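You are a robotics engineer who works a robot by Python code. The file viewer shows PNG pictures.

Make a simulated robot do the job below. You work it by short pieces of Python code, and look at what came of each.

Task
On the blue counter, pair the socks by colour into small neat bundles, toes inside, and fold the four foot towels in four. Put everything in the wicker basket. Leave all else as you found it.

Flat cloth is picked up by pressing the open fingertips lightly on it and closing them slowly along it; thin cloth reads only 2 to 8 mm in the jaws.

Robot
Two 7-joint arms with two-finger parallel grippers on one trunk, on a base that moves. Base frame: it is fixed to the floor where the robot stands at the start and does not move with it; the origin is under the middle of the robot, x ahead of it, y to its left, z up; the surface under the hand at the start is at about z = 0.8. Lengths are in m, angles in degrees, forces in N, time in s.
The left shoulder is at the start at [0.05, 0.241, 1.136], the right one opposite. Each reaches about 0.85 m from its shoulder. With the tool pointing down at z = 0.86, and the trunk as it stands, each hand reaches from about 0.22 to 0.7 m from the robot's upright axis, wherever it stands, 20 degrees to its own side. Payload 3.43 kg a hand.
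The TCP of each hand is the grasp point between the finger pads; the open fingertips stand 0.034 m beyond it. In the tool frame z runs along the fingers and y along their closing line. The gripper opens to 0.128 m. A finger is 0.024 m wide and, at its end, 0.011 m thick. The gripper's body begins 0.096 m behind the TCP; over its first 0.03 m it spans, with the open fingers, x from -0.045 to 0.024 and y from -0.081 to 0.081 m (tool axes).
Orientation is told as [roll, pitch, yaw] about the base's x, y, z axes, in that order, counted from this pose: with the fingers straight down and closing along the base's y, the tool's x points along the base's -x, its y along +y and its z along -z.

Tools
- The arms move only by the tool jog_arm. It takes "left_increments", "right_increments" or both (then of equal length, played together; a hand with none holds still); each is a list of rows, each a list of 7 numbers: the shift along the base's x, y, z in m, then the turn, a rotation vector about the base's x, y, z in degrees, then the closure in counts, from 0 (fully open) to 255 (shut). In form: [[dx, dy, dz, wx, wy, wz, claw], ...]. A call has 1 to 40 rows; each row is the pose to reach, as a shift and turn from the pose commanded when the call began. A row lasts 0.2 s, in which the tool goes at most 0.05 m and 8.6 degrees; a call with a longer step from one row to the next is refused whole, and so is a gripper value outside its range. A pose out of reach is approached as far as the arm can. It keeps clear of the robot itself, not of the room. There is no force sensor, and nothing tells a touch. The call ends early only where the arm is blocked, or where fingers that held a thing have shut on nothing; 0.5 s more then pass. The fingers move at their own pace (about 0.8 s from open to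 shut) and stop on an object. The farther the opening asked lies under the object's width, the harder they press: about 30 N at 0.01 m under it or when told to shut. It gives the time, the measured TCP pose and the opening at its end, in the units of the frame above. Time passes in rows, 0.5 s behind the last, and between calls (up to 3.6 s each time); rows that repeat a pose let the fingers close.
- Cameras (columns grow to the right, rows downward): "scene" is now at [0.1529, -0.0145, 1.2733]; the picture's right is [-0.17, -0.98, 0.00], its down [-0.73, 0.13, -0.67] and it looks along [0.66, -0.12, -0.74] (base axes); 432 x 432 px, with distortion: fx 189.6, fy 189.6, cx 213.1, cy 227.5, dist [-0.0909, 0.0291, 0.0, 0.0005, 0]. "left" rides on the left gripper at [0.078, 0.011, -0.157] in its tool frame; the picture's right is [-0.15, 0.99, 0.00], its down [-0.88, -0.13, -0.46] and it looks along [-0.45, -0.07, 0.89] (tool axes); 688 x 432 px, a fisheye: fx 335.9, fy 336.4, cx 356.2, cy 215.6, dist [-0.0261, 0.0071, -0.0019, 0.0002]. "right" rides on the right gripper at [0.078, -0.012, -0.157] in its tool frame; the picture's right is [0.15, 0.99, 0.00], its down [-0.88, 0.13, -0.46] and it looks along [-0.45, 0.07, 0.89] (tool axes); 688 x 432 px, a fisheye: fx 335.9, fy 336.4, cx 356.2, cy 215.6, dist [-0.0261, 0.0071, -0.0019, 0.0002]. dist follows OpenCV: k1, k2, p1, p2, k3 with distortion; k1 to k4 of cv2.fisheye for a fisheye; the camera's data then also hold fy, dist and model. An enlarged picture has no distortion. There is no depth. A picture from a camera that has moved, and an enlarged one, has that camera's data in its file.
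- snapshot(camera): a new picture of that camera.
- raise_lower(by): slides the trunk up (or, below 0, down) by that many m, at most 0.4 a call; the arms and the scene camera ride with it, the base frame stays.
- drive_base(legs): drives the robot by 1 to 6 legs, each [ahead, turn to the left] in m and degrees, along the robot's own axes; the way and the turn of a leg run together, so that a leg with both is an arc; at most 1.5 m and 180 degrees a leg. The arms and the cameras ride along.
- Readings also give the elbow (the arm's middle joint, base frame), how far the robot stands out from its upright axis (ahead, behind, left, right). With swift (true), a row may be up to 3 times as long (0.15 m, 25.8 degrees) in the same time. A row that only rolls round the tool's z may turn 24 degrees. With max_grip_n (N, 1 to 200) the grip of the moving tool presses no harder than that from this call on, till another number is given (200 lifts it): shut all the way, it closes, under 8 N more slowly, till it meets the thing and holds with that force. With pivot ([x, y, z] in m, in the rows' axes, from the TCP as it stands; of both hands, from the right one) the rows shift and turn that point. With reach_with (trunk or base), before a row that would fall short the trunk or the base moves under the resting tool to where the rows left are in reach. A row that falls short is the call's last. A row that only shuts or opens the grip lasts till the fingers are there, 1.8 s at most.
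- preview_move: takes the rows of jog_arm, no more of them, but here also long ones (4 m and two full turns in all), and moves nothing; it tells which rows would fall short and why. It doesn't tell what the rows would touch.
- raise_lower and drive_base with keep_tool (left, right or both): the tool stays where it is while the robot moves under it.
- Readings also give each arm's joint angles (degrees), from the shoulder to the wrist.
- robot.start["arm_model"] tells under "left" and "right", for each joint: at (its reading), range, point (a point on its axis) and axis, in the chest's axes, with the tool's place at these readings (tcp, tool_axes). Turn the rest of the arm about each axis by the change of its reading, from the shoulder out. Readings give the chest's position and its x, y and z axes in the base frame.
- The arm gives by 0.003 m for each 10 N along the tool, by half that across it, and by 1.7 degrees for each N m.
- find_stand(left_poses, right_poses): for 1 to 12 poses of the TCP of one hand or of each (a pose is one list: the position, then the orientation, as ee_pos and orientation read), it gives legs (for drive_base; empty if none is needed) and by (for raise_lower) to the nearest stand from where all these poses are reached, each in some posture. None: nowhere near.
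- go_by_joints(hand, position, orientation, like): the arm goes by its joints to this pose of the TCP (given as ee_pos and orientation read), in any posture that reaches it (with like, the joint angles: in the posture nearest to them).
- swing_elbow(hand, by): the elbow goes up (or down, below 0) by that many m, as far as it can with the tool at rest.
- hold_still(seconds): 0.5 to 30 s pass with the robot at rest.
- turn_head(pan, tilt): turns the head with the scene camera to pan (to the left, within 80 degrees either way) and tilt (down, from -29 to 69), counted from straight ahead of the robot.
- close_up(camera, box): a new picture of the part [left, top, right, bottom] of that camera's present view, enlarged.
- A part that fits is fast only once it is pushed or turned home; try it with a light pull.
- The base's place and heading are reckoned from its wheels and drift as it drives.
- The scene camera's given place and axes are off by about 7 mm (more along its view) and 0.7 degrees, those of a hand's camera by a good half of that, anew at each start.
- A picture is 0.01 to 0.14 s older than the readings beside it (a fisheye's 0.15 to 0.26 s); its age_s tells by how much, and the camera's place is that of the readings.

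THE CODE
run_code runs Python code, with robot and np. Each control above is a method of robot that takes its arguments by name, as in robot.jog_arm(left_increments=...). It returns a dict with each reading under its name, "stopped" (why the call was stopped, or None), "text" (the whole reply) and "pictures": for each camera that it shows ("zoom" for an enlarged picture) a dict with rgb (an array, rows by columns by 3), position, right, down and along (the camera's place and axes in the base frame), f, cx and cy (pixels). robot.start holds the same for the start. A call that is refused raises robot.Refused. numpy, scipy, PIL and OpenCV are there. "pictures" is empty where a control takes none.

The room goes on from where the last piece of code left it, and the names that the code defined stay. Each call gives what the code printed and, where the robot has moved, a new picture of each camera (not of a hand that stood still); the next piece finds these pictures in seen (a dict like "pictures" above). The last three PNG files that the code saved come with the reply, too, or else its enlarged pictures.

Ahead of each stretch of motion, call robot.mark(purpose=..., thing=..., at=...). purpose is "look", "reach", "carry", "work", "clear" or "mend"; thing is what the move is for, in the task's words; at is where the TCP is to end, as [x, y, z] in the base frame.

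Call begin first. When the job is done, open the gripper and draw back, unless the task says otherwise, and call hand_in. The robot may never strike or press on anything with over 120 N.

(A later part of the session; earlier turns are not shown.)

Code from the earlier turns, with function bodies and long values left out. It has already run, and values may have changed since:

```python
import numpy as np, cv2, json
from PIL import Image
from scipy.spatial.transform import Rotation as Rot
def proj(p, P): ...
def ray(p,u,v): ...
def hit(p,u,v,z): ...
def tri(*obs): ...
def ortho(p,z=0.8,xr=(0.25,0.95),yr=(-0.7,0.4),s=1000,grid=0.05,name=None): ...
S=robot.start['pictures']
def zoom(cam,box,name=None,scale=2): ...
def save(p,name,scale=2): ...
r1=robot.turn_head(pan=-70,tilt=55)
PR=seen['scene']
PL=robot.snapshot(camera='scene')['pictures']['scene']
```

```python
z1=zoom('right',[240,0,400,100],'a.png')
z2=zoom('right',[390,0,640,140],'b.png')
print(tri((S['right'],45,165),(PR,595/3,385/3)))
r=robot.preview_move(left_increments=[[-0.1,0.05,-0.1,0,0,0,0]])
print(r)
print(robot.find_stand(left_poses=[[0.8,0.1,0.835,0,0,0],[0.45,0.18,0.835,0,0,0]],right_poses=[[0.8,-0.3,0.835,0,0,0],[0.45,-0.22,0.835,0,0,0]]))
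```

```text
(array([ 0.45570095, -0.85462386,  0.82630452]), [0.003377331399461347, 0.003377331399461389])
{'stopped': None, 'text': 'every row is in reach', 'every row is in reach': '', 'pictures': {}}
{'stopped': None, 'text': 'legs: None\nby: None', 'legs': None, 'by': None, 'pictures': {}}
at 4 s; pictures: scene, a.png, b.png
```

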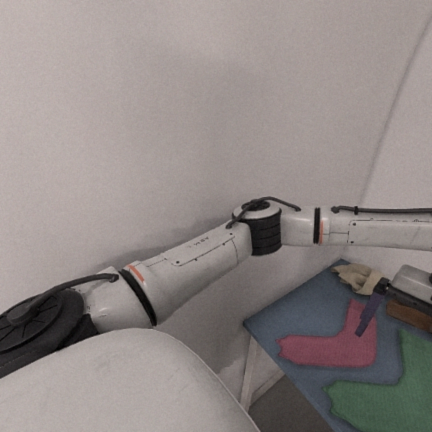

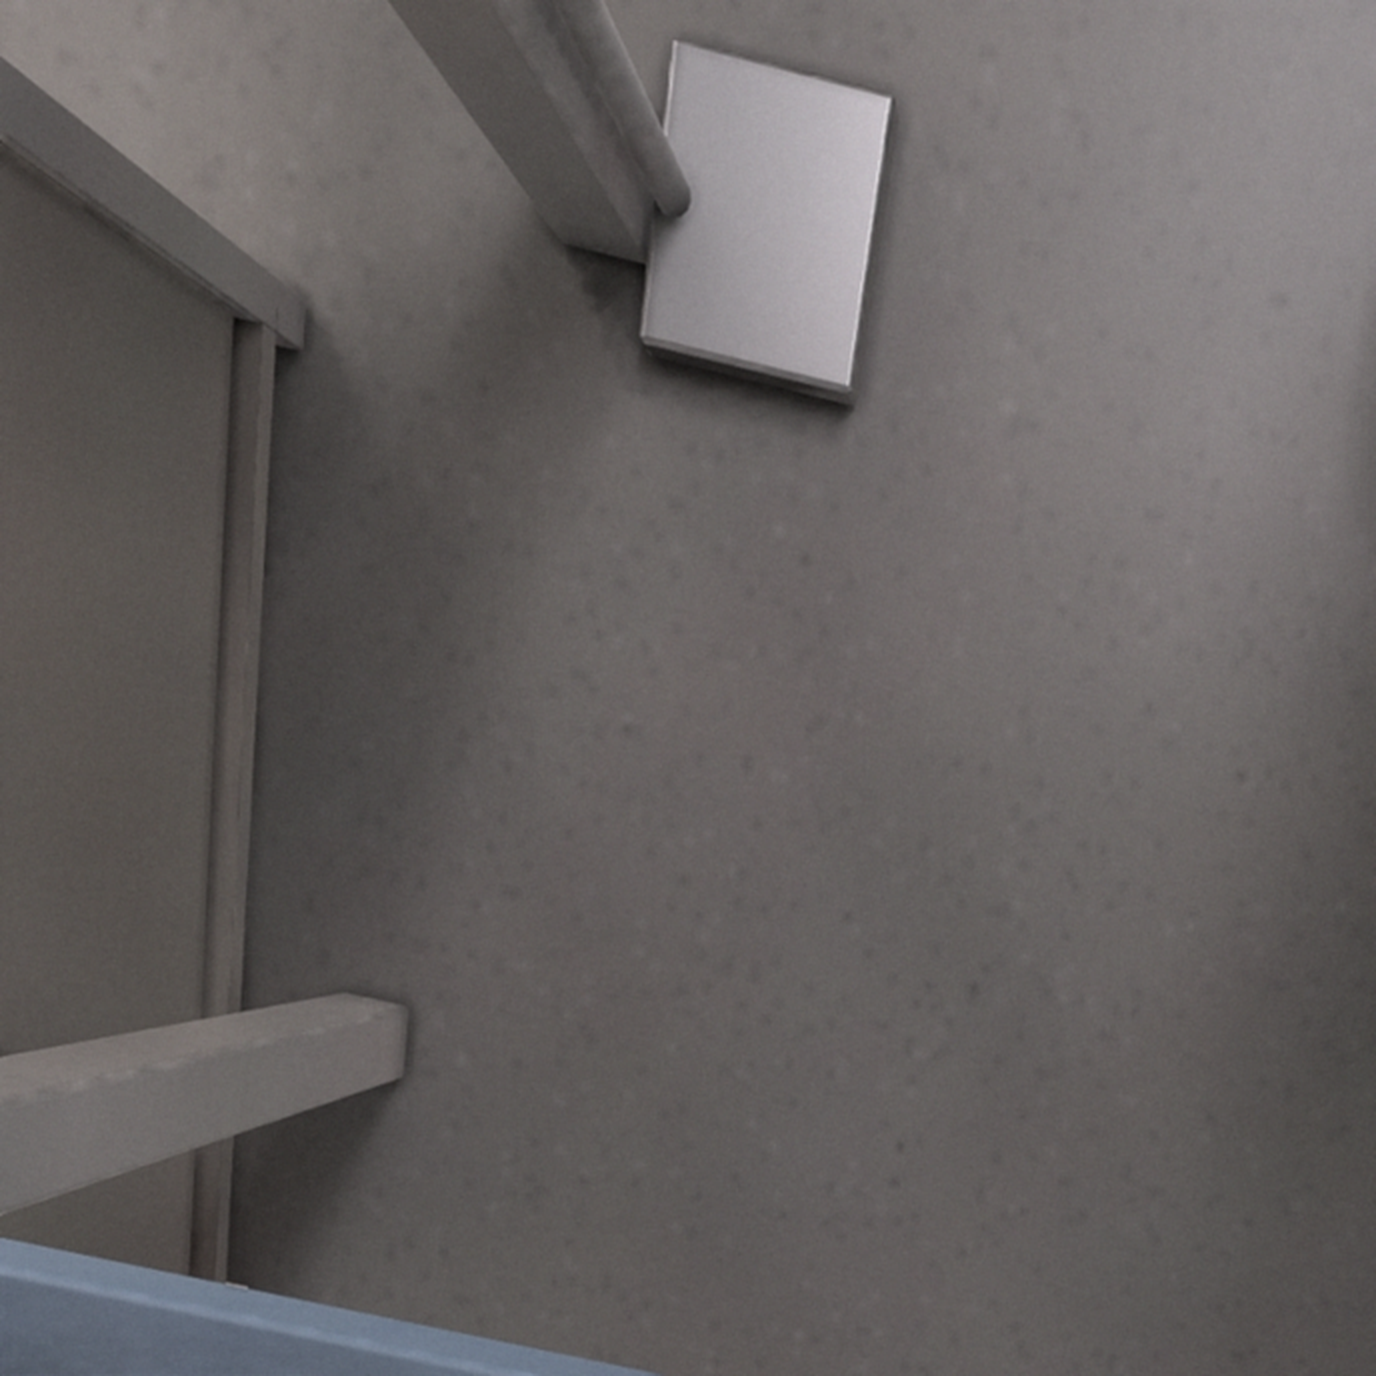

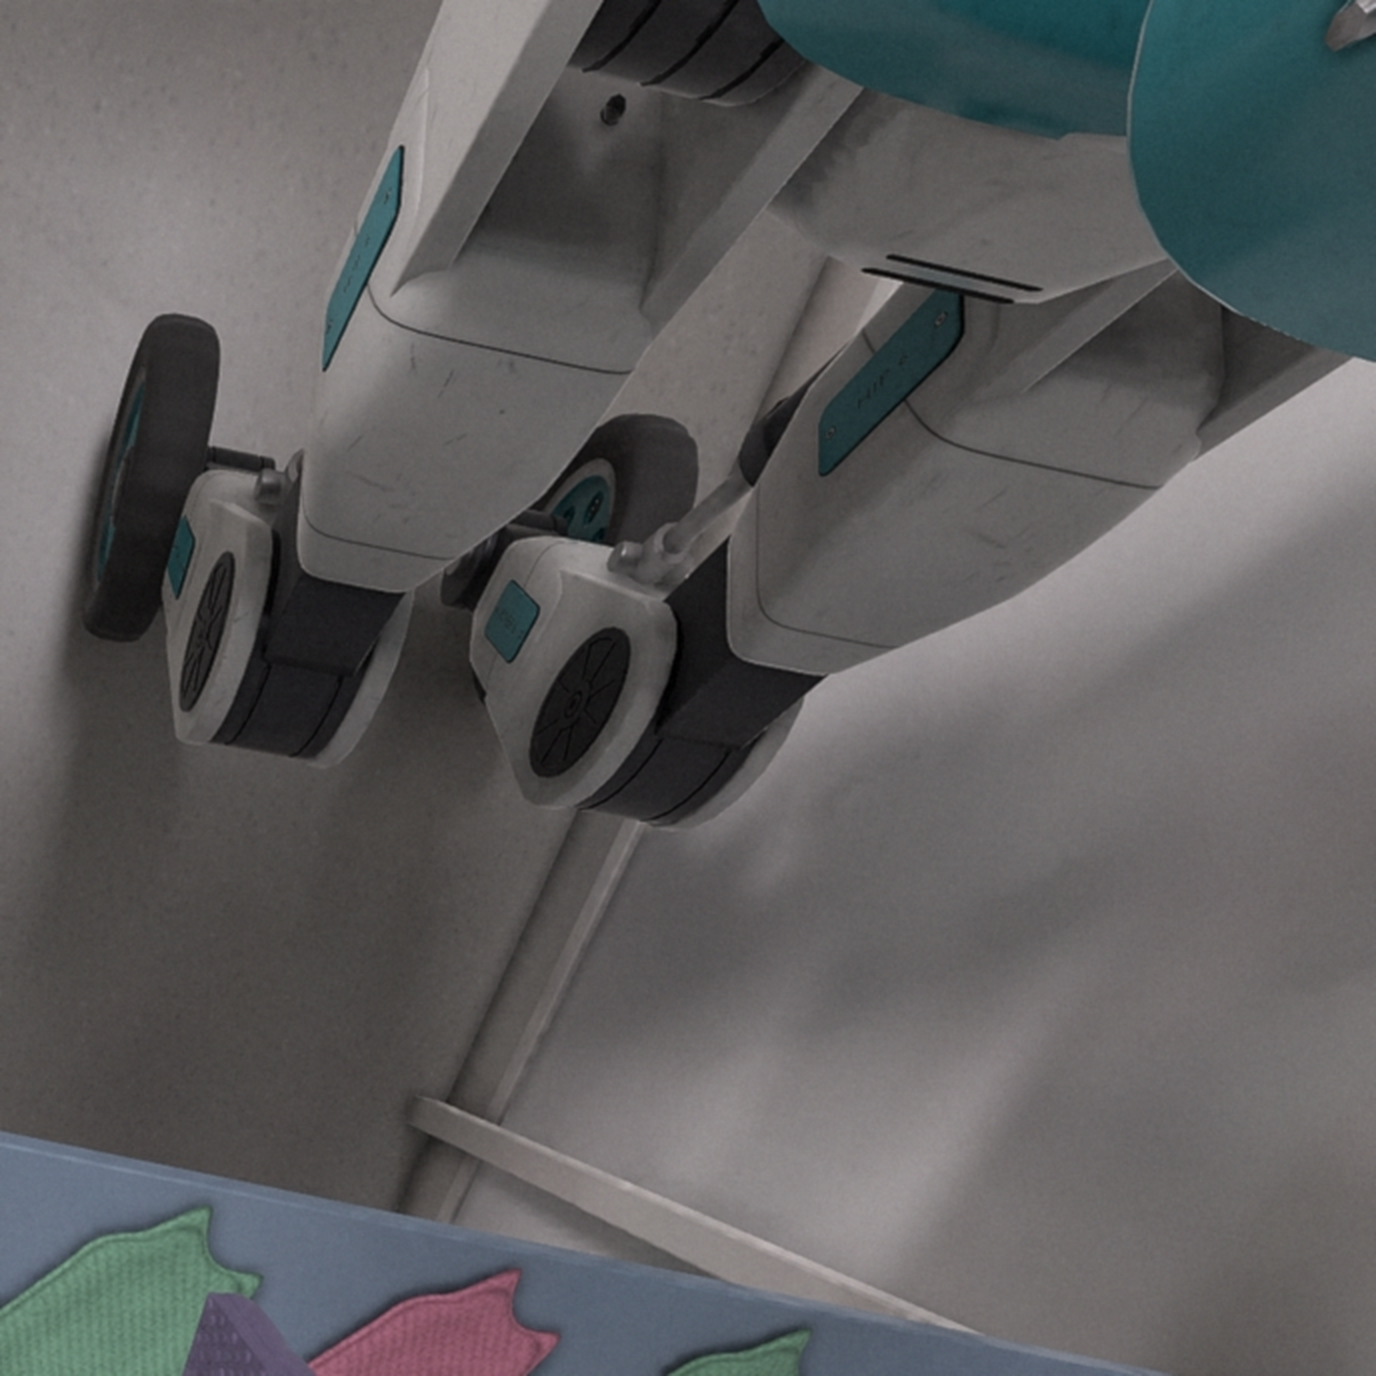

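```python
print({a:b for a,b in z1.items() if a!='rgb'}, z1['rgb'].shape)
for uv in [(675,42),(892,98),(850,388),(642,338),(566,243),(645,262),(675,212),(302,345),(405,1040)]:
    print(uv,hit(z1,uv[0]/2,uv[1]/2,0.0).round(3),hit(z1,uv[0]/2,uv[1]/2,0.05).round(3))
for uv in [(1130,280),(1270,60)]:
    w=ray(PR,uv[0]/3,uv[1]/3); print(w, np.degrees(np.arctan2(w[1],w[0])))
for uv in [(85,620),(135,640),(180,315),(220,340),(270,755),(660,825)]:
    print(uv,[hit(z2,uv[0]/2,uv[1]/2,z).round(3) for z in(0.1,0.4)])
z3=zoom('right',[60,0,420,20],'a.png')
z4=zoom('right',[0,0,688,30],'b.png')
```

```text
{'position': array([ 0.2913, -0.3592,  1.1893]), 'right': array([-0.1467,  0.9892,  0.0011]), 'down': array([0.8808, 0.1302, 0.4552]), 'along': array([ 0.4502,  0.0678, -0.8903]), 'f': 1172.8, 'cx': 506.0, 'cy': 1024.0, 'age_s': 0.246} (688, 688, 3)
(675, 42) [ 0.029 -0.532  0.   ] [ 0.04  -0.524  0.05 ]
(892, 98) [ 0.034 -0.445  0.   ] [ 0.045 -0.441  0.05 ]
(850, 388) [ 0.131 -0.45   0.   ] [ 0.138 -0.446  0.05 ]
(642, 338) [ 0.127 -0.537  0.   ] [ 0.134 -0.53   0.05 ]
(566, 243) [ 0.1   -0.571  0.   ] [ 0.108 -0.562  0.05 ]
(645, 262) [ 0.101 -0.538  0.   ] [ 0.109 -0.531  0.05 ]
(675, 212) [ 0.083 -0.527  0.   ] [ 0.092 -0.52   0.05 ]
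(302, 345) [ 0.15  -0.677  0.   ] [ 0.156 -0.664  0.05 ]
(405, 1040) [ 0.411 -0.627  0.   ] [ 0.406 -0.615  0.05 ]
[-0.29616304 -0.92283622 -0.24629405] -107.79283683978942
[-0.29846167 -0.95027714 -0.08884815] -107.43638539737954
(85, 620) [array([ 0.075, -0.221,  0.1  ]), array([ 0.134, -0.259,  0.4  ])]
(135, 640) [array([ 0.083, -0.172,  0.1  ]), array([ 0.14 , -0.224,  0.4  ])]
(180, 315) [array([-0.132, -0.191,  0.1  ]), array([-0.015, -0.237,  0.4  ])]
(220, 340) [array([-0.122, -0.154,  0.1  ]), array([-0.008, -0.211,  0.4  ])]
(270, 755) [array([ 0.151, -0.022,  0.1  ]), array([ 0.189, -0.115,  0.4  ])]
(660, 825) [array([0.151, 0.375, 0.1  ]), array([0.19 , 0.173, 0.4  ])]
at 4 s; pictures: a.png, b.png
```

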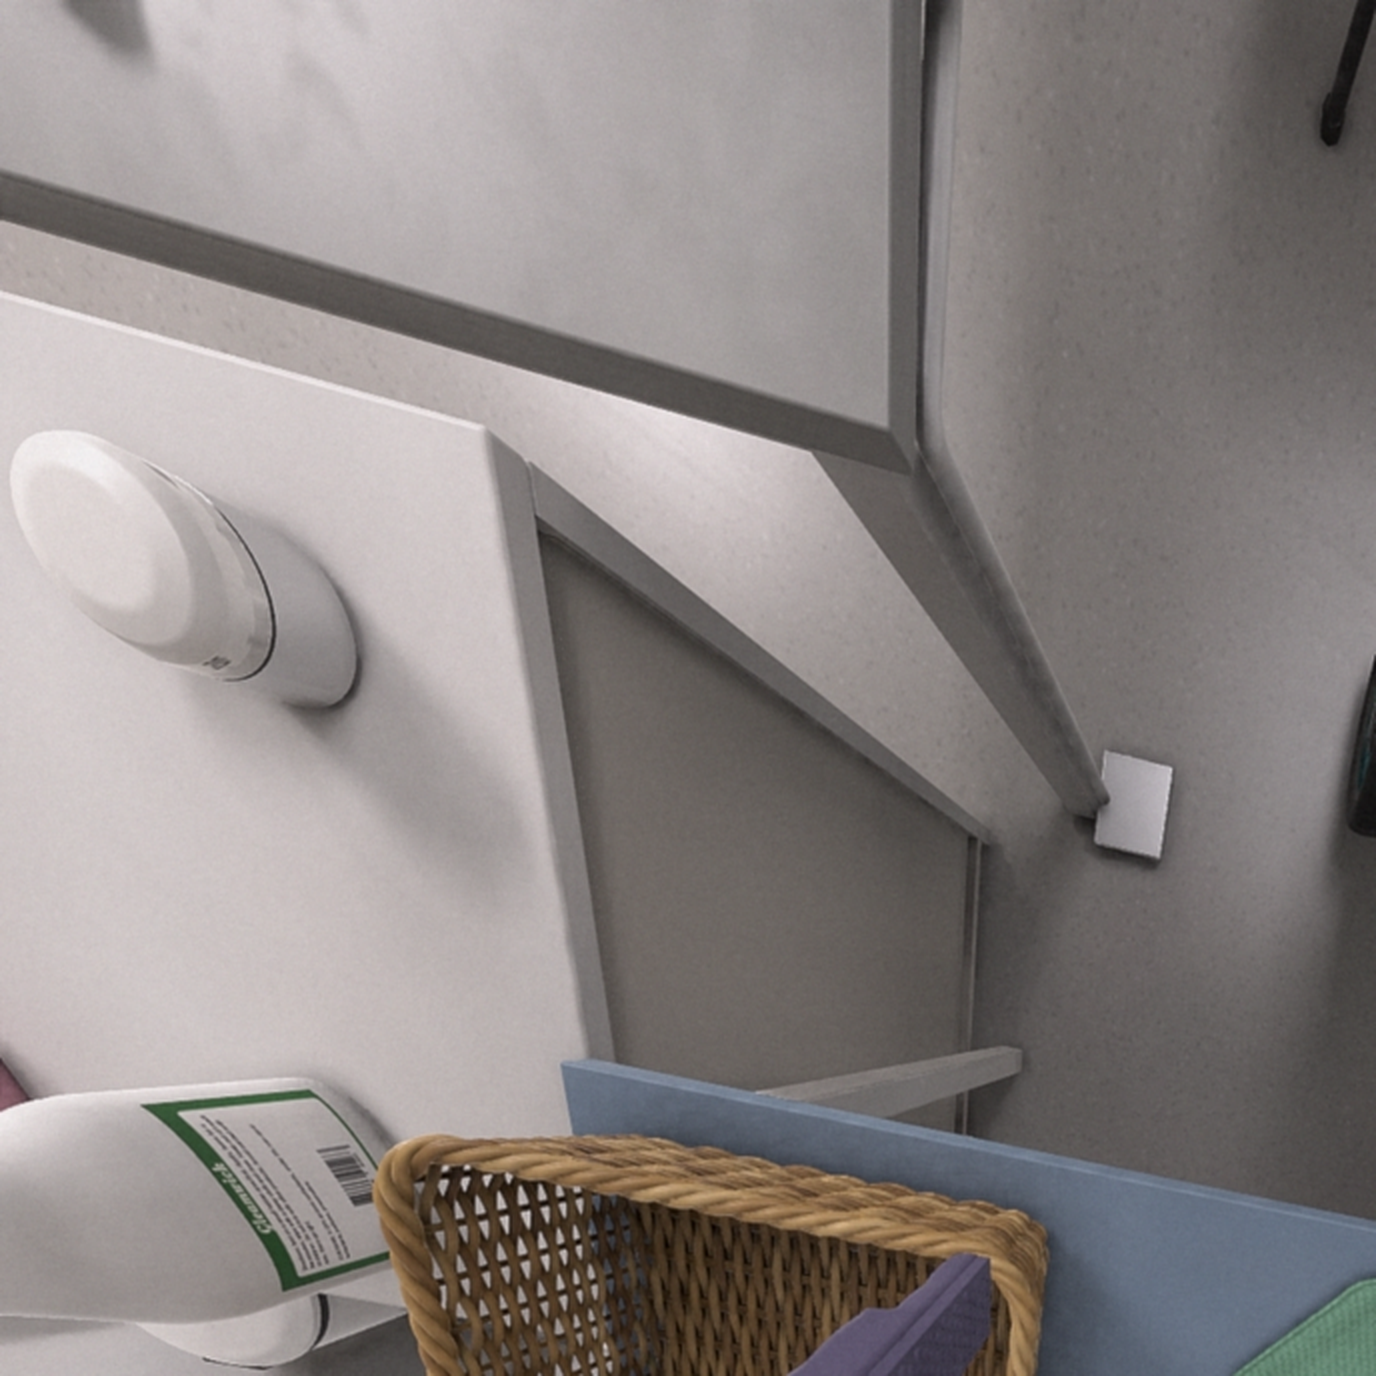

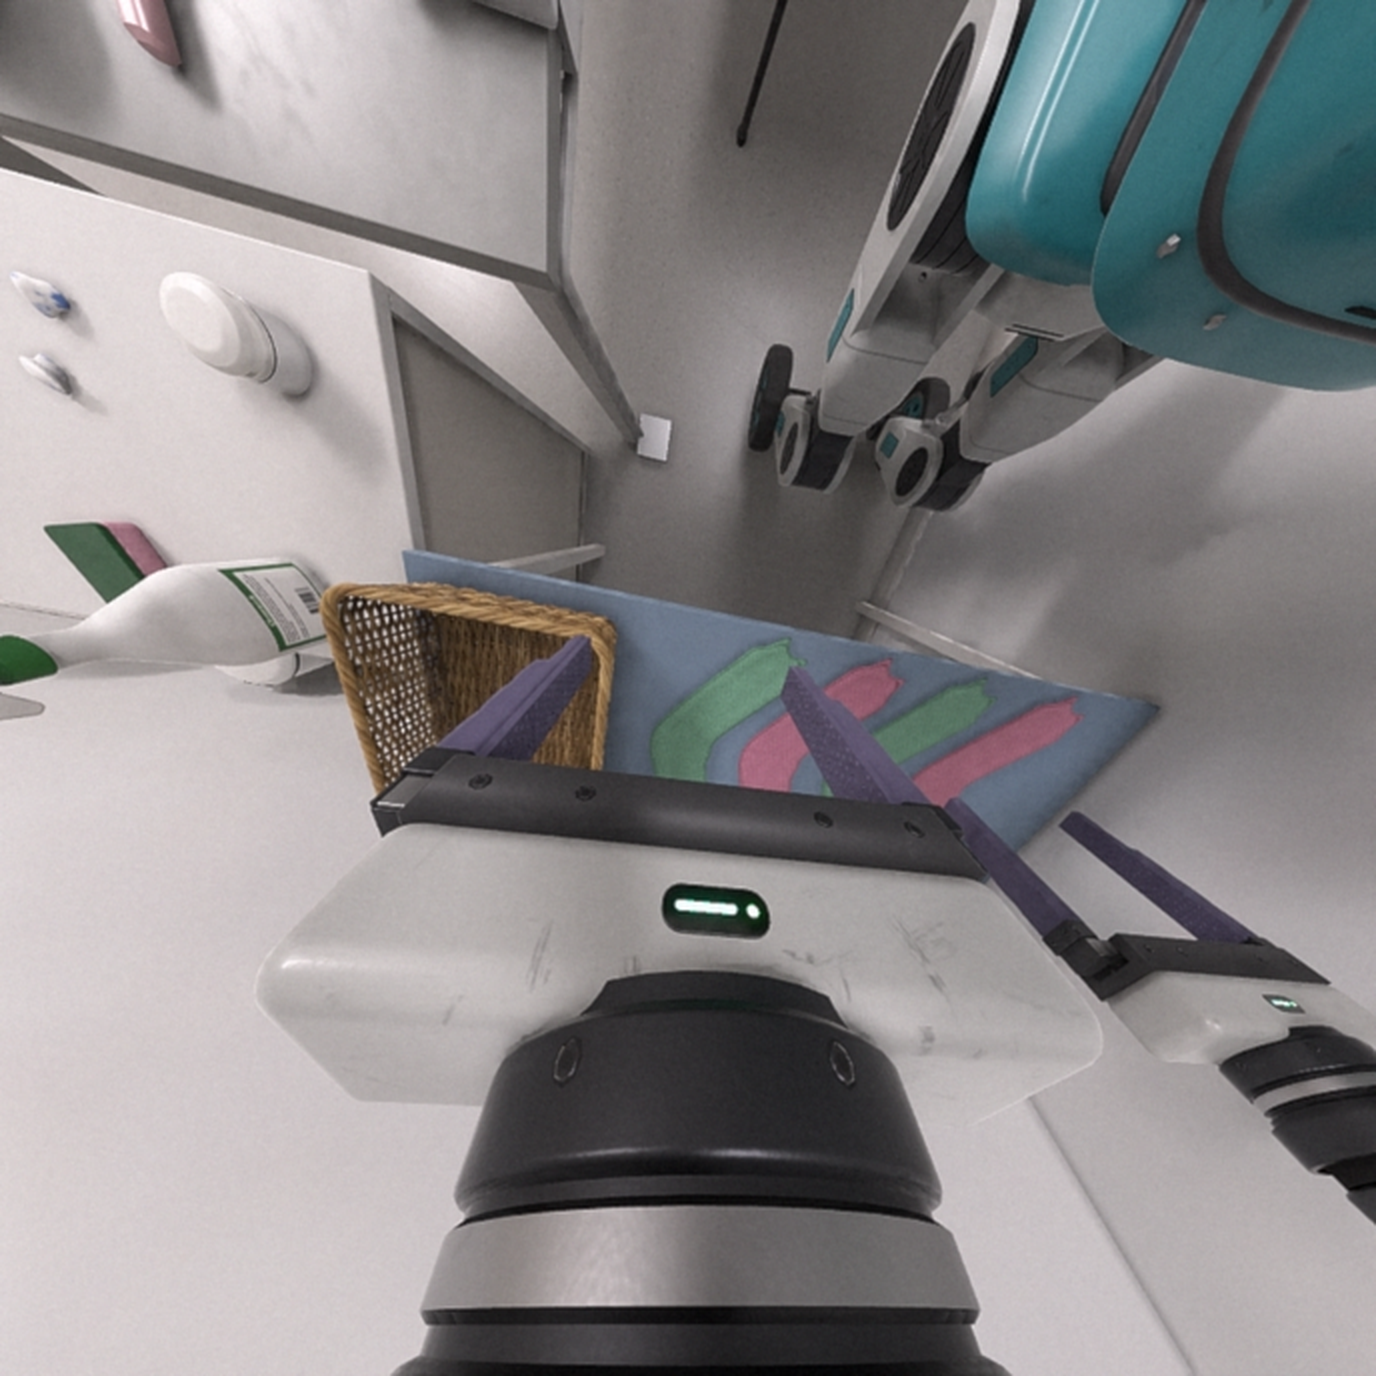

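```python
from scipy.optimize import least_squares
AM=robot.start['arm_model']
R0=np.array([[-1,0,0],[0,1,0],[0,0,-1.]])
def Rori(o): return Rot.from_euler('xyz',o,degrees=True).as_matrix()@R0
def oriR(R): return Rot.from_matrix(R@R0.T).as_euler('xyz',degrees=True)
def _rot(a,t):
    K=np.array([[0,-a[2],a[1]],[a[2],0,-a[0]],[-a[1],a[0],0]]); return np.eye(3)+np.sin(t)*K+(1-np.cos(t))*K@K
_A={h:dict(at=np.array(AM[h]['at']),pt=np.array(AM[h]['point']),ax=np.array(AM[h]['axis'])/np.linalg.norm(AM[h]['axis'],axis=1)[:,None],tcp=np.array(AM[h]['tcp']),T=np.array(AM[h]['tool_axes']).T,rng=np.array(AM[h]['range'])) for h in('left','right')}
def fk(h,q,jac=False):
    m=_A[h]; R=np.eye(3); t=np.zeros(3); P=[];AX=[]
    dq=np.radians(np.asarray(q)-m['at'])
    for i in range(7):
        P.append(R@m['pt'][i]+t); AX.append(R@m['ax'][i])
        Ri=_rot(m['ax'][i],dq[i]); t=t+R@(m['pt'][i]-Ri@m['pt'][i]); R=R@Ri
    p=R@m['tcp']+t; T=R@m['T']; P=np.array(P); AX=np.array(AX)
    if jac: return p,T,P,np.vstack([np.cross(AX,p-P).T,AX.T])
    return p,T,P
def ik(h,p,R,q0,w=0.002):
    m=_A[h]; q0=np.clip(np.array(q0,float),m['rng'][:,0]+2.1,m['rng'][:,1]-2.1)
    def f(q):
        a,T,_=fk(h,q); return np.r_[a-p,0.3*Rot.from_matrix(T@R.T).as_rotvec(),w*np.radians(q-q0)]
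    s=least_squares(f,q0,bounds=(m['rng'][:,0]+2,m['rng'][:,1]-2)); return s.x,np.linalg.norm(s.fun[:6])
qL=np.array(AM['left']['at']); qR=np.array(AM['right']['at'])
import itertools
pl,Tl,Pl=fk('left',qL)
for sg in itertools.product([1,-1],repeat=4):
    q=qL*np.array([1,1,sg[0],1,sg[1],sg[2],sg[3]]); p,T,P=fk('right',q)
    if np.linalg.norm(p-pl*[1,-1,1])<0.02: print(sg,p.round(3),oriR(T).round(1))
# things behind / pole
for uv in [(740,140),(785,0),(555,25),(475,0),(548,275),(370,270)]:
    print(uv,[hit(z4,uv[0]/2,uv[1]/2,z).round(3) for z in(0.0,0.75,0.8,0.85,0.9)])
for z in (0.7,0.75,0.8,0.85,0.9,0.95): print(z,hit(z3,890/2,430/2,z).round(3),hit(z3,485/2,428/2,z).round(3))
```

```text
(1, 1, 1, 1) [ 0.507 -0.022 -0.156] [-0.  0.  0.]
(1, 1, 1, -1) [ 0.507 -0.022 -0.156] [  0.    0.  126.8]
(1, -1, -1, 1) [ 0.52  -0.028 -0.156] [  1.5   2.9 179.5]
(1, -1, -1, -1) [ 0.519 -0.028 -0.156] [  1.5  -2.9 -53.8]
(740, 140) [array([-0.477, -0.355,  0.   ]), array([ 0.007, -0.358,  0.75 ]), array([ 0.04 , -0.358,  0.8  ]), array([ 0.072, -0.358,  0.85 ]), array([ 0.104, -0.358,  0.9  ])]
(785, 0) [array([-0.654, -0.303,  0.   ]), array([-0.058, -0.338,  0.75 ]), array([-0.018, -0.341,  0.8  ]), array([ 0.022, -0.343,  0.85 ]), array([ 0.061, -0.345,  0.9  ])]
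(555, 25) [array([-0.559, -0.756,  0.   ]), array([-0.023, -0.506,  0.75 ]), array([ 0.013, -0.489,  0.8  ]), array([ 0.049, -0.472,  0.85 ]), array([ 0.085, -0.456,  0.9  ])]
(475, 0) [array([-0.563, -0.912,  0.   ]), array([-0.024, -0.563,  0.75 ]), array([ 0.012, -0.54 ,  0.8  ]), array([ 0.048, -0.517,  0.85 ]), array([ 0.084, -0.494,  0.9  ])]
(548, 275) [array([-0.208, -0.787,  0.   ]), array([ 0.107, -0.517,  0.75 ]), array([ 0.128, -0.499,  0.8  ]), array([ 0.149, -0.481,  0.85 ]), array([ 0.17 , -0.463,  0.9  ])]
(370, 270) [array([-0.151, -1.226,  0.   ]), array([ 0.128, -0.679,  0.75 ]), array([ 0.147, -0.643,  0.8  ]), array([ 0.165, -0.606,  0.85 ]), array([ 0.184, -0.57 ,  0.9  ])]
0.7 [ 0.084 -0.536  0.7  ] [ 0.111 -0.718  0.7  ]
0.75 [ 0.105 -0.518  0.75 ] [ 0.129 -0.681  0.75 ]
0.8 [ 0.127 -0.5    0.8  ] [ 0.148 -0.644  0.8  ]
0.85 [ 0.148 -0.482  0.85 ] [ 0.166 -0.608  0.85 ]
0.9 [ 0.169 -0.464  0.9  ] [ 0.185 -0.571  0.9  ]
0.95 [ 0.19  -0.446  0.95 ] [ 0.203 -0.534  0.95 ]
at 4 s; pictures: none, as the robot has not moved
```

```python
z5=zoom('left',[0,0,688,30],'a.png')
z6=zoom('left',[150,0,520,10],'b.png')
print({a:b for a,b in z5.items() if a!='rgb'});print({a:b for a,b in z4.items() if a!='rgb'})
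```

```text
{'position': array([0.4304, 0.0344, 1.137 ]), 'right': array([1.451e-01, 9.894e-01, 4.000e-04]), 'down': array([ 0.8814, -0.1294,  0.4543]), 'along': array([ 0.4496, -0.0655, -0.8908]), 'f': 160.4, 'cx': 343.9, 'cy': 343.9, 'age_s': 0.177}
{'position': array([ 0.2913, -0.3592,  1.1893]), 'right': array([-0.1467,  0.9892,  0.0011]), 'down': array([0.8808, 0.1302, 0.4552]), 'along': array([ 0.4502,  0.0678, -0.8903]), 'f': 160.4, 'cx': 343.9, 'cy': 343.9, 'age_s': 0.246}
at 4 s; pictures: a.png, b.png
```

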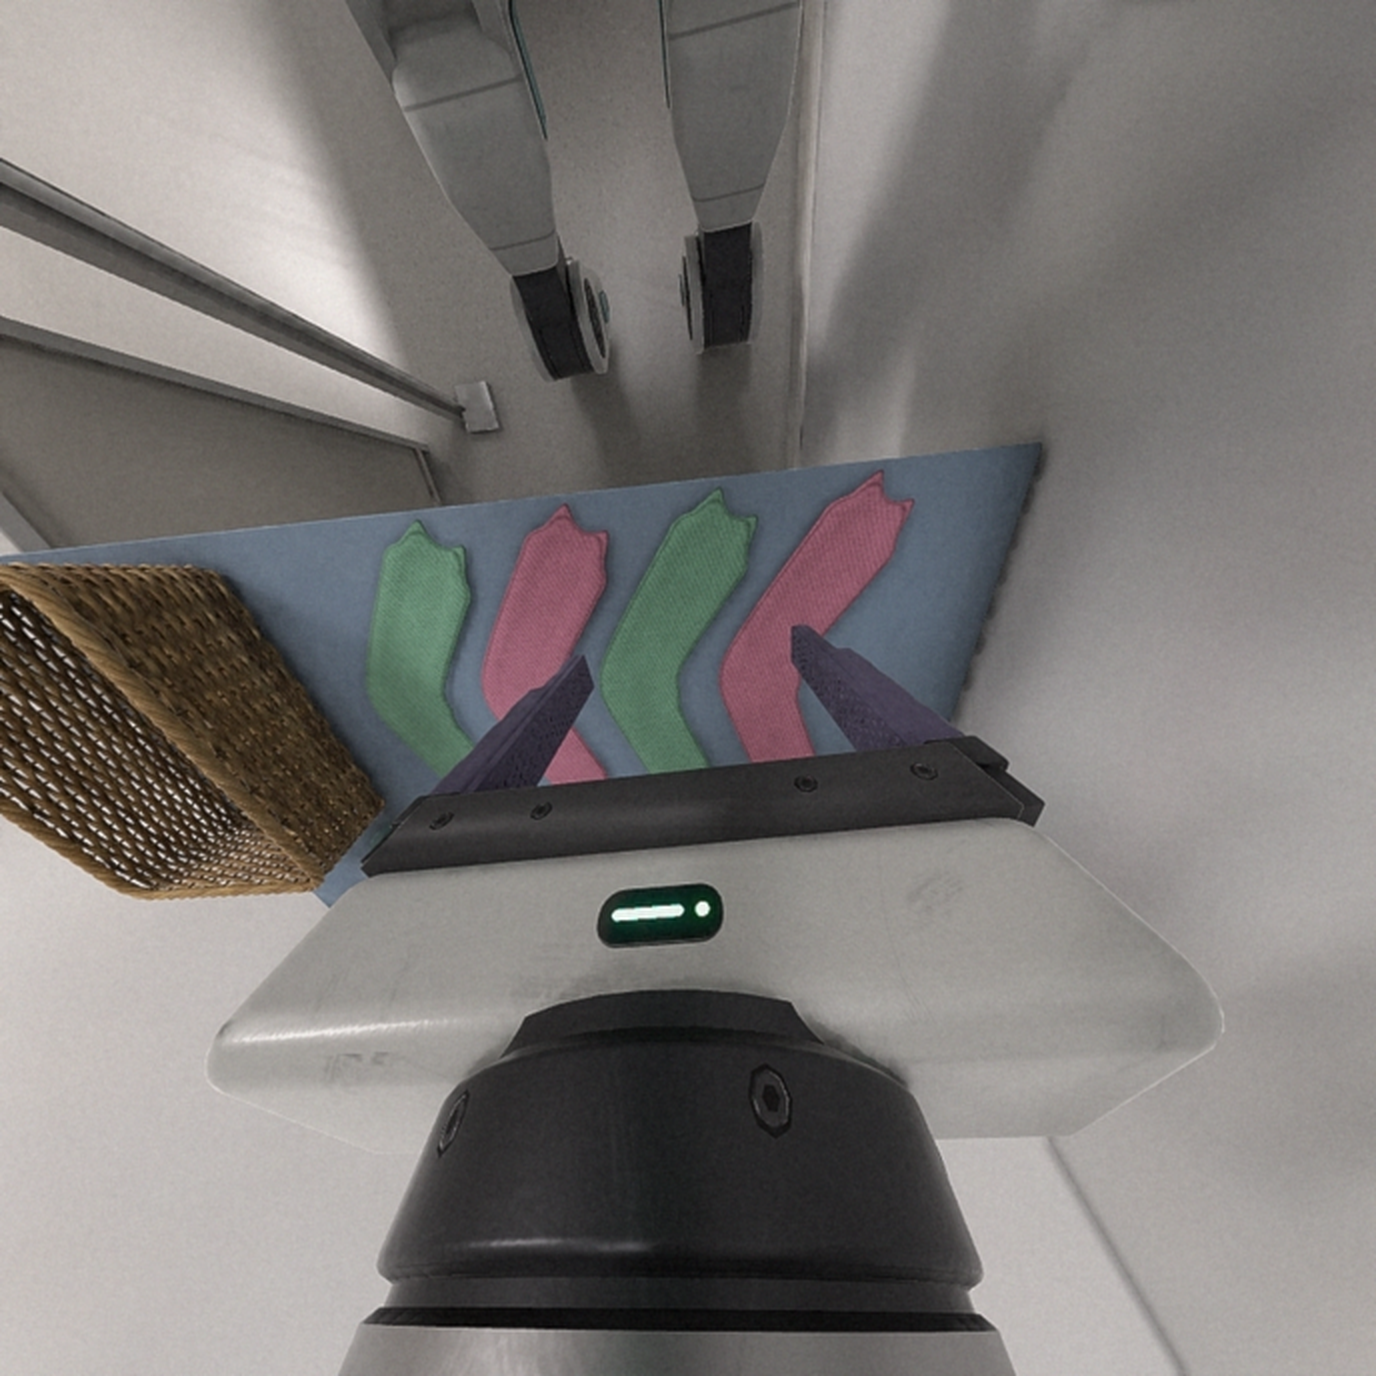

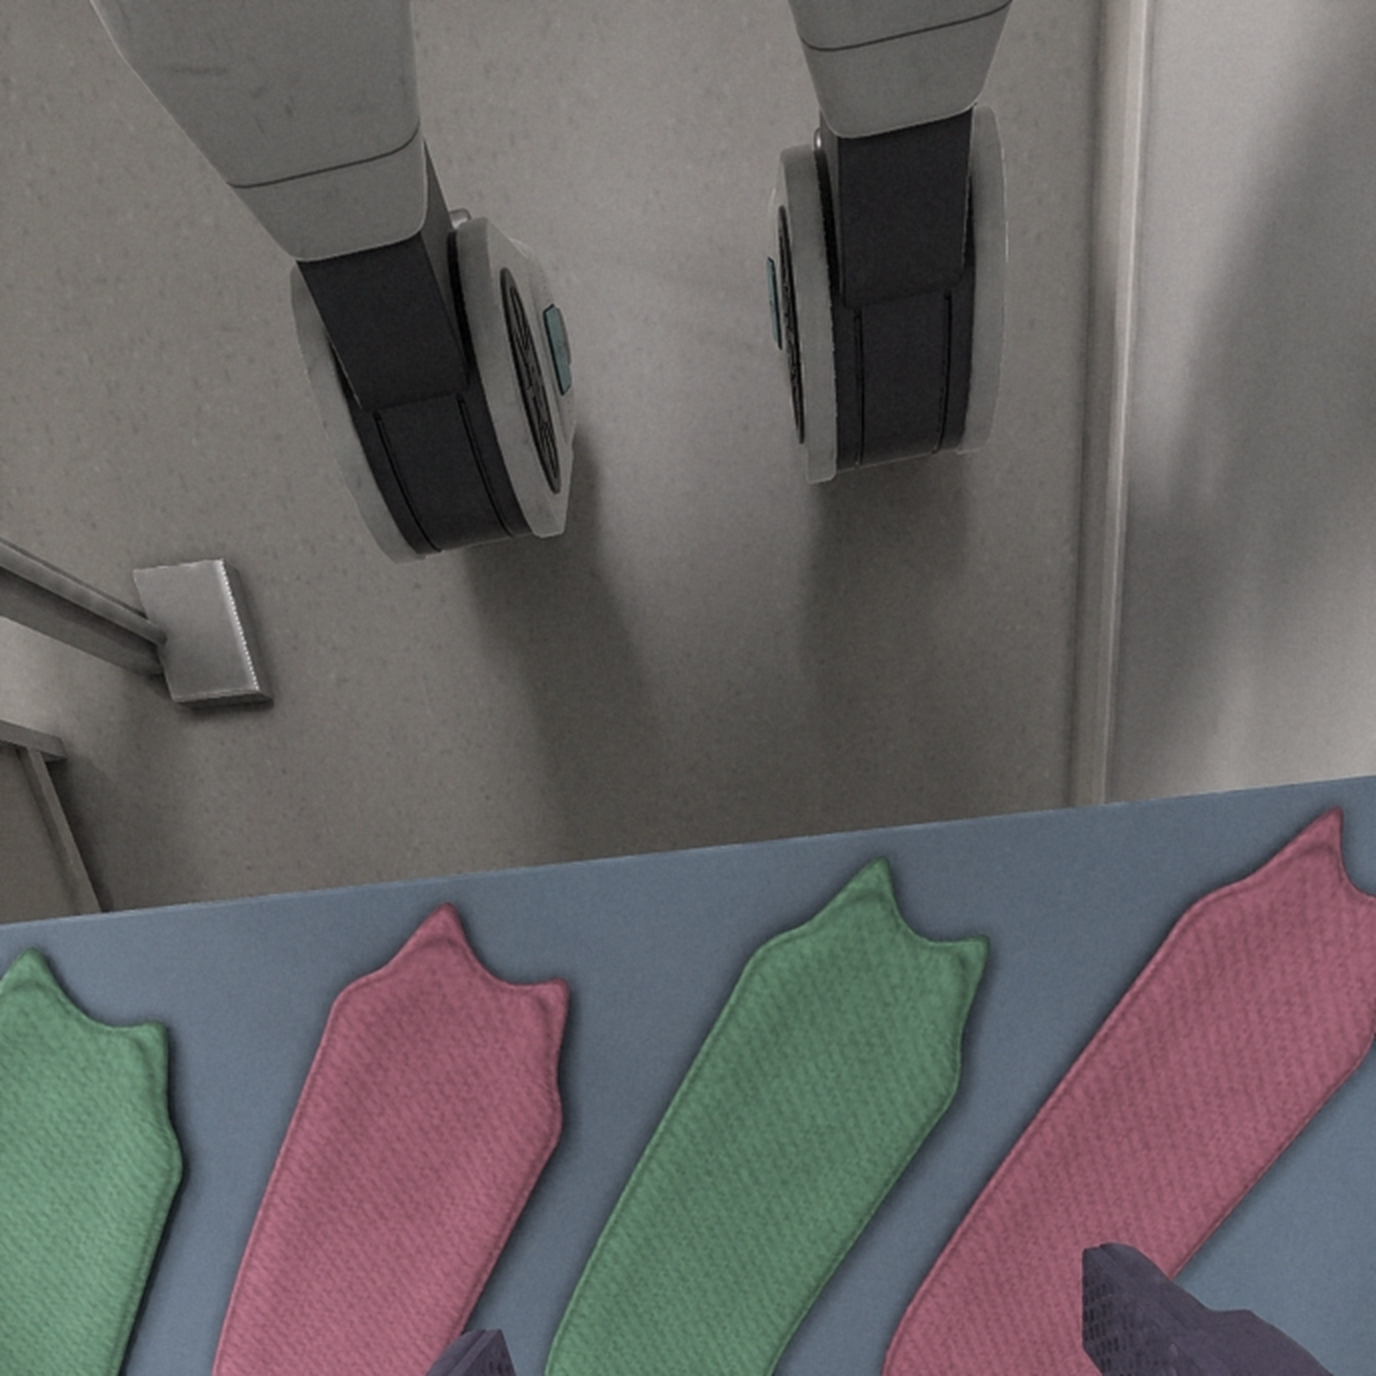

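```python
def hity(p,u,v,y):
    w=ray(p,u,v); t=(y-p['position'][1])/w[1]; return p['position']+t*w
for uv in [(968,225),(1000,265),(1090,285),(1095,300),(1140,350),(1250,378),(1370,388),(1172,243),(1215,322),(1035,0),(1240,0)]:
    print(uv,[hity(z4,uv[0]/2,uv[1]/2,y).round(3).tolist() for y in(-0.18,-0.13,-0.08,0.0,0.1)])
print('knee',tri((z2,270/2,755/2),(z6,470/2,545/2)),tri((z2,650/2,822/2),(z6,900/2,462/2)))
print('pedal',tri((z1,850/2,388/2),(z6,260/2,692/2)))
print('wall base',[hit(z6,u/2,v/2,0).round(3) for u,v in[(1100,0),(1075,790)]], 'counter left edge',[hit(z5,u/2,v/2,0.8).round(3) for u,v in[(1040,443),(955,720)]])
print('front edge',[hit(z5,u/2,v/2,0.8).round(3) for u,v in[(1040,443),(600,490),(0,556)]])
ch=np.array([0,0,1.1359])
qT,e=ik('right',np.array([0.58,-0.2,1.05])-ch,Rori([0,0,0]),[110,12,-110,60,100,-75,20]); print(qT.round(1),e)
for s in np.linspace(0,1,11):
    q=qR+(qT-qR)*s; p,T,P=fk('right',q); print(round(s,1),(p+ch).round(3),'elbow',(P[3]+ch).round(3),'dir',T[:,2].round(2))
```

```text
(968, 225) [[0.063, -0.18, 0.817], [-0.001, -0.13, 0.713], [-0.065, -0.08, 0.609], [-0.167, 0.0, 0.443], [-0.294, 0.1, 0.235]]
(1000, 265) [[0.113, -0.18, 0.879], [0.064, -0.13, 0.792], [0.014, -0.08, 0.705], [-0.066, 0.0, 0.567], [-0.165, 0.1, 0.393]]
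(1090, 285) [[0.16, -0.18, 0.961], [0.123, -0.13, 0.897], [0.086, -0.08, 0.833], [0.028, 0.0, 0.731], [-0.046, 0.1, 0.603]]
(1095, 300) [[0.168, -0.18, 0.968], [0.134, -0.13, 0.906], [0.1, -0.08, 0.845], [0.045, -0.0, 0.746], [-0.024, 0.1, 0.623]]
(1140, 350) [[0.199, -0.18, 1.004], [0.173, -0.13, 0.953], [0.147, -0.08, 0.901], [0.106, -0.0, 0.818], [0.054, 0.1, 0.715]]
(1250, 378) [[0.221, -0.18, 1.047], [0.201, -0.13, 1.008], [0.182, -0.08, 0.968], [0.15, 0.0, 0.905], [0.111, 0.1, 0.825]]
(1370, 388) [[0.231, -0.18, 1.074], [0.215, -0.13, 1.042], [0.198, -0.08, 1.01], [0.171, 0.0, 0.959], [0.138, 0.1, 0.895]]
(1172, 243) [[0.162, -0.18, 0.992], [0.127, -0.13, 0.937], [0.091, -0.08, 0.882], [0.033, 0.0, 0.794], [-0.039, 0.1, 0.684]]
(1215, 322) [[0.199, -0.18, 1.026], [0.173, -0.13, 0.98], [0.148, -0.08, 0.935], [0.106, 0.0, 0.862], [0.055, 0.1, 0.771]]
(1035, 0) [[-0.042, -0.18, 0.8], [-0.135, -0.13, 0.692], [-0.228, -0.08, 0.583], [-0.376, 0.0, 0.41], [-0.562, 0.1, 0.193]]
(1240, 0) [[0.088, -0.18, 0.965], [0.031, -0.13, 0.903], [-0.025, -0.08, 0.84], [-0.116, 0.0, 0.74], [-0.229, 0.1, 0.615]]
knee (array([ 0.19003182, -0.1223701 ,  0.42875109]), [0.0032187240939068142, 0.0032187240939068745]) (array([0.19611072, 0.12906544, 0.45337288]), [0.0004150386098231752, 0.0004150386098231875])
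pedal (array([ 0.13003985, -0.44551404,  0.03150906]), [0.005977627725967082, 0.005977627725966978])
wall base [array([-0.199,  0.371,  0.   ]), array([0.316, 0.349, 0.   ])] counter left edge [array([0.413, 0.339, 0.8  ]), array([0.693, 0.332, 0.8  ])]
front edge [array([0.413, 0.339, 0.8  ]), array([ 0.392, -0.039,  0.8  ]), array([ 0.361, -0.632,  0.8  ])]
[ 114.8   23.  -109.    58.3  113.9  -94.8   32.5] 6.3245158808501045e-06
0.0 [ 0.37  -0.348  1.032] elbow [ 0.112 -0.499  1.297] dir [ 0.  0. -1.]
0.1 [ 0.421 -0.314  1.071] elbow [ 0.074 -0.527  1.256] dir [ 0.26  0.5  -0.82]
0.2 [ 0.489 -0.329  1.144] elbow [ 0.057 -0.544  1.204] dir [ 0.58  0.72 -0.39]
0.3 [ 0.553 -0.395  1.197] elbow [ 0.064 -0.551  1.151] dir [0.81 0.59 0.02]
0.4 [ 0.613 -0.468  1.191] elbow [ 0.094 -0.547  1.106] dir [0.94 0.29 0.19]
0.5 [ 0.673 -0.494  1.131] elbow [ 0.14  -0.533  1.079] dir [1.   0.06 0.07]
0.6 [ 0.719 -0.453  1.055] elbow [ 0.195 -0.509  1.074] dir [ 0.97  0.02 -0.22]
0.7 [ 0.732 -0.369  0.998] elbow [ 0.248 -0.477  1.093] dir [ 0.84  0.1  -0.54]
0.8 [ 0.705 -0.283  0.977] elbow [ 0.291 -0.437  1.134] dir [ 0.58  0.16 -0.79]
0.9 [ 0.649 -0.226  0.994] elbow [ 0.316 -0.393  1.19 ] dir [ 0.28  0.13 -0.95]
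1.0 [ 0.58 -0.2   1.05] elbow [ 0.319 -0.345  1.253] dir [ 0. -0. -1.]
at 4 s; pictures: none, as the robot has not moved
```

```python
def Rtool(yaw,tilt=0,roll=0):
    # yaw about z; tilt>0: fingers lean forward (along yaw dir); roll>0: fingers lean to the left
    return Rot.from_euler('z',yaw,degrees=True).as_matrix()@Rot.from_euler('x',roll,degrees=True).as_matrix()@Rot.from_euler('y',-tilt,degrees=True).as_matrix()@R0
def tcp_from_tip(tip,R): return np.asarray(tip,float)-0.034*R[:,2]
def reach(h,stand,p,R,q0=None,zc=1.19):
    Rb=Rot.from_euler('z',stand[2],degrees=True).as_matrix(); c=np.array([stand[0],stand[1],zc])
    if q0 is None: q0=[100,25,-100,60,100,-85,30]
    q,e=ik(h,Rb.T@(p-c),Rb.T@R,q0); P=fk(h,q)[2]
    return q,e,Rb@P[3]+c
for st in [(0.19,-0.16,0),(0.19,-0.16,10),(0.19,-0.16,20),(0.19,-0.16,28),(0.19,-0.12,10),(0.19,-0.12,20)]:
    for yaw,tilt in[(9,20),(9,35),(25,30)]:
        R=Rtool(yaw,tilt); q,e,el=reach('right',st,tcp_from_tip([0.765,0.12,0.8],R),R)
        print(st,yaw,tilt,round(e,4),q.round(0))
# calibrate scene camera offset against hand cameras using toe tips
zs=zoom('scene',[0,0,432,432])
ortho(z5,xr=(0.35,0.8),yr=(-0.5,0.36),s=1500,name='a.png')
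```

```text
(0.19, -0.16, 0) 9 20 0.0922 [ 71. -21. -90.  47.  54. -63.  64.]
(0.19, -0.16, 0) 9 35 0.0715 [ 65. -21. -90.  52.  32. -63.  74.]
(0.19, -0.16, 0) 25 30 0.0547 [ 68. -21. -90.  47.  45. -56.  53.]
(0.19, -0.16, 10) 9 20 0.0455 [ 73. -21. -90.  36.  57. -66.  64.]
(0.19, -0.16, 10) 9 35 0.0253 [ 67. -21. -90.  43.  35. -66.  76.]
(0.19, -0.16, 10) 25 30 0.0075 [ 70. -21. -91.  37.  49. -59.  54.]
(0.19, -0.16, 20) 9 20 0.002 [ 76. -21. -95.  23.  67. -67.  62.]
(0.19, -0.16, 20) 9 35 0.0 [  80.  -15. -114.   47.   60.  -63.   90.]
(0.19, -0.16, 20) 25 30 0.0 [  81.   -7. -110.   54.   64.  -56.   71.]
(0.19, -0.16, 28) 9 20 0.0 [  83.   -4. -110.   46.   78.  -65.   77.]
(0.19, -0.16, 28) 9 35 0.0 [  81.   -1. -110.   61.   54.  -68.   98.]
(0.19, -0.16, 28) 25 30 0.0 [  81.    6. -107.   67.   57.  -61.   79.]
(0.19, -0.12, 10) 9 20 0.0169 [ 74. -21. -90.  33.  59. -68.  61.]
(0.19, -0.12, 10) 9 35 0.0 [  78.  -21. -112.   45.   57.  -61.   84.]
(0.19, -0.12, 10) 25 30 0.0 [  80.  -14. -111.   50.   66.  -53.   64.]
(0.19, -0.12, 20) 9 20 0.0 [  83.   -9. -110.   46.   78.  -64.   73.]
(0.19, -0.12, 20) 9 35 0.0 [  80.   -5. -110.   62.   52.  -67.   95.]
(0.19, -0.12, 20) 25 30 0.0 [  81.    2. -107.   67.   57.  -59.   75.]
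at 4 s; pictures: a.png
```

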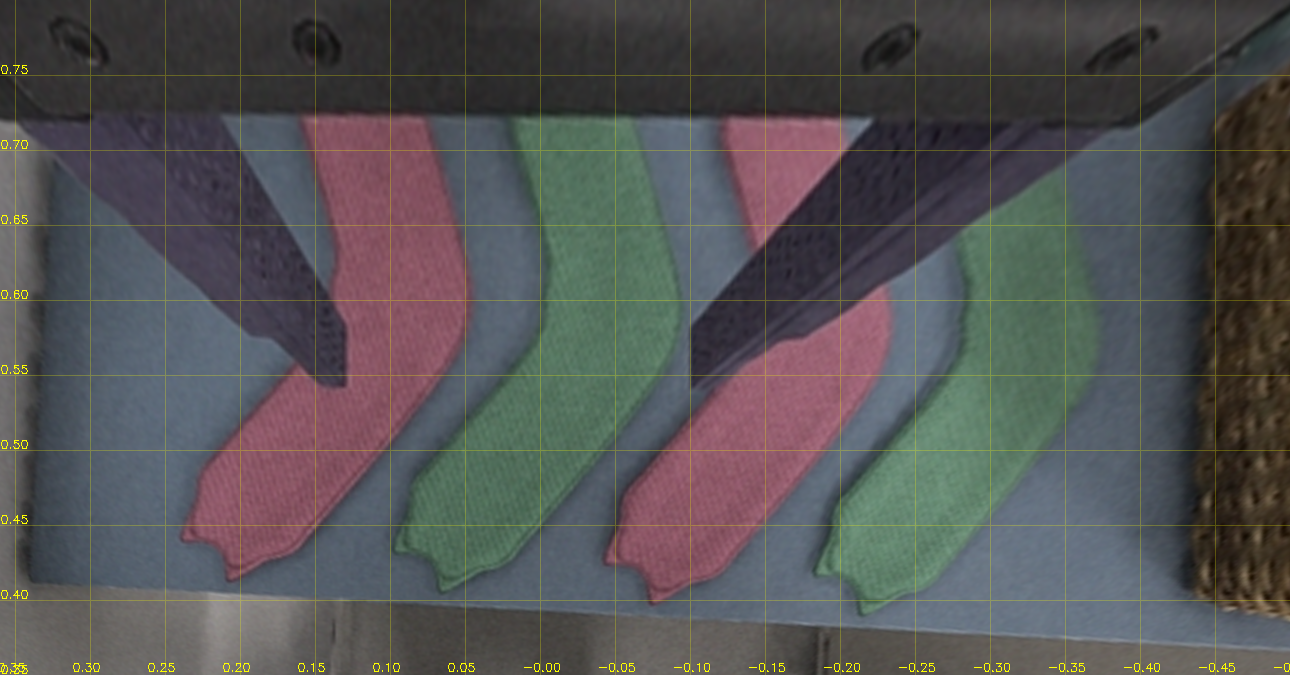

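```python
def ik_el(h,p,R,q0,ely):
    m=_A[h]
    def f(q):
        a,T,P=fk(h,q); return np.r_[a-p,0.3*Rot.from_matrix(T@R.T).as_rotvec(),0.05*(P[3][1]-ely),0.0005*np.radians(q-q0)]
    s=least_squares(f,np.array(q0,float),bounds=(m['rng'][:,0]+2,m['rng'][:,1]-2)); return s.x,np.linalg.norm(s.fun[:6])
Rr=Rtool(0,25); pr=np.array([0.66,-0.19,1.05])
qT,e=ik_el('right',pr-ch,Rr,[120,10,-140,58,140,-75,20],-0.275); print(qT.round(1),e)
ok=True
for s in np.linspace(0,1,11):
    q=qR+(qT-qR)*s; p,T,P=fk('right',q); print(round(s,1),(p+ch).round(3),'elbow',(P[3]+ch).round(3),'dir',T[:,2].round(2))
```

```text
[ 130.9   14.4 -145.    67.8  131.   -53.7   31.5] 9.446148994147941e-05
0.0 [ 0.37  -0.348  1.032] elbow [ 0.112 -0.499  1.297] dir [ 0.  0. -1.]
0.1 [ 0.395 -0.314  1.053] elbow [ 0.07  -0.529  1.251] dir [ 0.16  0.52 -0.84]
0.2 [ 0.448 -0.306  1.105] elbow [ 0.056 -0.546  1.193] dir [ 0.41  0.81 -0.42]
0.3 [ 0.513 -0.328  1.145] elbow [ 0.07  -0.551  1.136] dir [ 0.61  0.79 -0.  ]
0.4 [ 0.585 -0.346  1.146] elbow [ 0.11  -0.543  1.093] dir [0.76 0.62 0.21]
0.5 [ 0.656 -0.322  1.109] elbow [ 0.166 -0.523  1.075] dir [0.85 0.49 0.17]
0.6 [ 0.706 -0.255  1.058] elbow [ 0.226 -0.492  1.085] dir [ 0.88  0.48 -0.04]
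0.7 [ 0.721 -0.18   1.011] elbow [ 0.277 -0.453  1.123] dir [ 0.8   0.5  -0.33]
0.8 [ 0.709 -0.14   0.982] elbow [ 0.308 -0.408  1.182] dir [ 0.67  0.43 -0.61]
0.9 [ 0.687 -0.15   0.991] elbow [ 0.313 -0.359  1.252] dir [ 0.53  0.24 -0.81]
1.0 [ 0.66 -0.19  1.05] elbow [ 0.29  -0.307  1.322] dir [ 0.42 -0.   -0.91]
at 4 s; pictures: none, as the robot has not moved
```

```python
def reach_el(h,stand,p,R,q0,zc=1.196,sgn=1):
    Rb=Rot.from_euler('z',stand[2],degrees=True).as_matrix(); c=np.array([stand[0],stand[1],zc]); m=_A[h]
    def f(q):
        a,T,P=fk(h,q); return np.r_[Rb@a+c-p,0.3*Rot.from_matrix(Rb@T@R.T).as_rotvec(),0.02*((Rb@P[3]+c)[1]+0.1*sgn),0.0002*np.radians(q-q0)]
    s=least_squares(f,np.array(q0,float),bounds=(m['rng'][:,0]+3,m['rng'][:,1]-3)); return s.x.round(0),round(np.linalg.norm(s.fun[:6]),4),(Rb@fk(h,s.x)[2][3]+c).round(3)
for tilt in(0,-20,20):
    R=Rtool(-37,tilt)
    for q0 in([130,20,-140,100,140,-60,30],[60,10,-40,100,60,-100,30]):
        print(tilt,reach_el('left',(0.19,-0.15,22),tcp_from_tip([0.47,0.178,0.8],R),R,q0))
Rr=Rtool(0,25); pr=np.array([0.72,-0.17,1.05])
qT,e=ik_el('right',pr-ch,Rr,[110,5,-125,40,125,-75,20],-0.26); print(qT.round(1),e)
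for s in np.linspace(0,1,6):
    q=qR+(qT-qR)*s; p,T,P=fk('right',q); print(round(s,1),(p+ch).round(3),'elbow',(P[3]+ch).round(3),'dir',T[:,2].round(2))
```

```text
0 (array([ 112.,   32., -144.,  116.,   91.,  -45.,   15.]), np.float64(0.0002), array([0.323, 0.333, 1.282]))
0 (array([  28.,   34.,  -38.,  116.,   47., -112.,  -10.]), np.float64(0.0002), array([0.212, 0.295, 0.97 ]))
-20 (array([ 109.,   13., -144.,  100.,  111.,  -60.,    8.]), np.float64(0.0002), array([0.397, 0.255, 1.28 ]))
-20 (array([  57.,   31.,  -75.,  100.,   65., -112.,    6.]), np.float64(0.0001), array([0.311, 0.313, 1.052]))
20 (array([ 109.,   56., -144.,  124.,   70.,  -33.,   14.]), np.float64(0.0001), array([0.22 , 0.391, 1.24 ]))
20 (array([   2.,   12.,    1.,  124.,   32., -112.,  -43.]), np.float64(0.0003), array([0.151, 0.165, 0.894]))
[ 116.5    6.1 -136.9   38.8  130.4  -64.2   22.3] 3.0742175284301786e-06
0.0 [ 0.37  -0.348  1.032] elbow [ 0.112 -0.499  1.297] dir [ 0.  0. -1.]
0.2 [ 0.48  -0.343  1.104] elbow [ 0.06  -0.548  1.185] dir [ 0.51  0.77 -0.39]
0.4 [ 0.629 -0.441  1.088] elbow [ 0.116 -0.538  1.075] dir [0.9  0.42 0.14]
0.6 [ 0.749 -0.365  0.943] elbow [ 0.236 -0.476  1.052] dir [ 0.94  0.22 -0.24]
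0.8 [ 0.762 -0.225  0.904] elbow [ 0.33  -0.376  1.132] dir [ 0.66  0.22 -0.72]
1.0 [ 0.72 -0.17  1.05] elbow [ 0.334 -0.261  1.261] dir [ 0.42 -0.   -0.91]
at 4 s; pictures: none, as the robot has not moved
```

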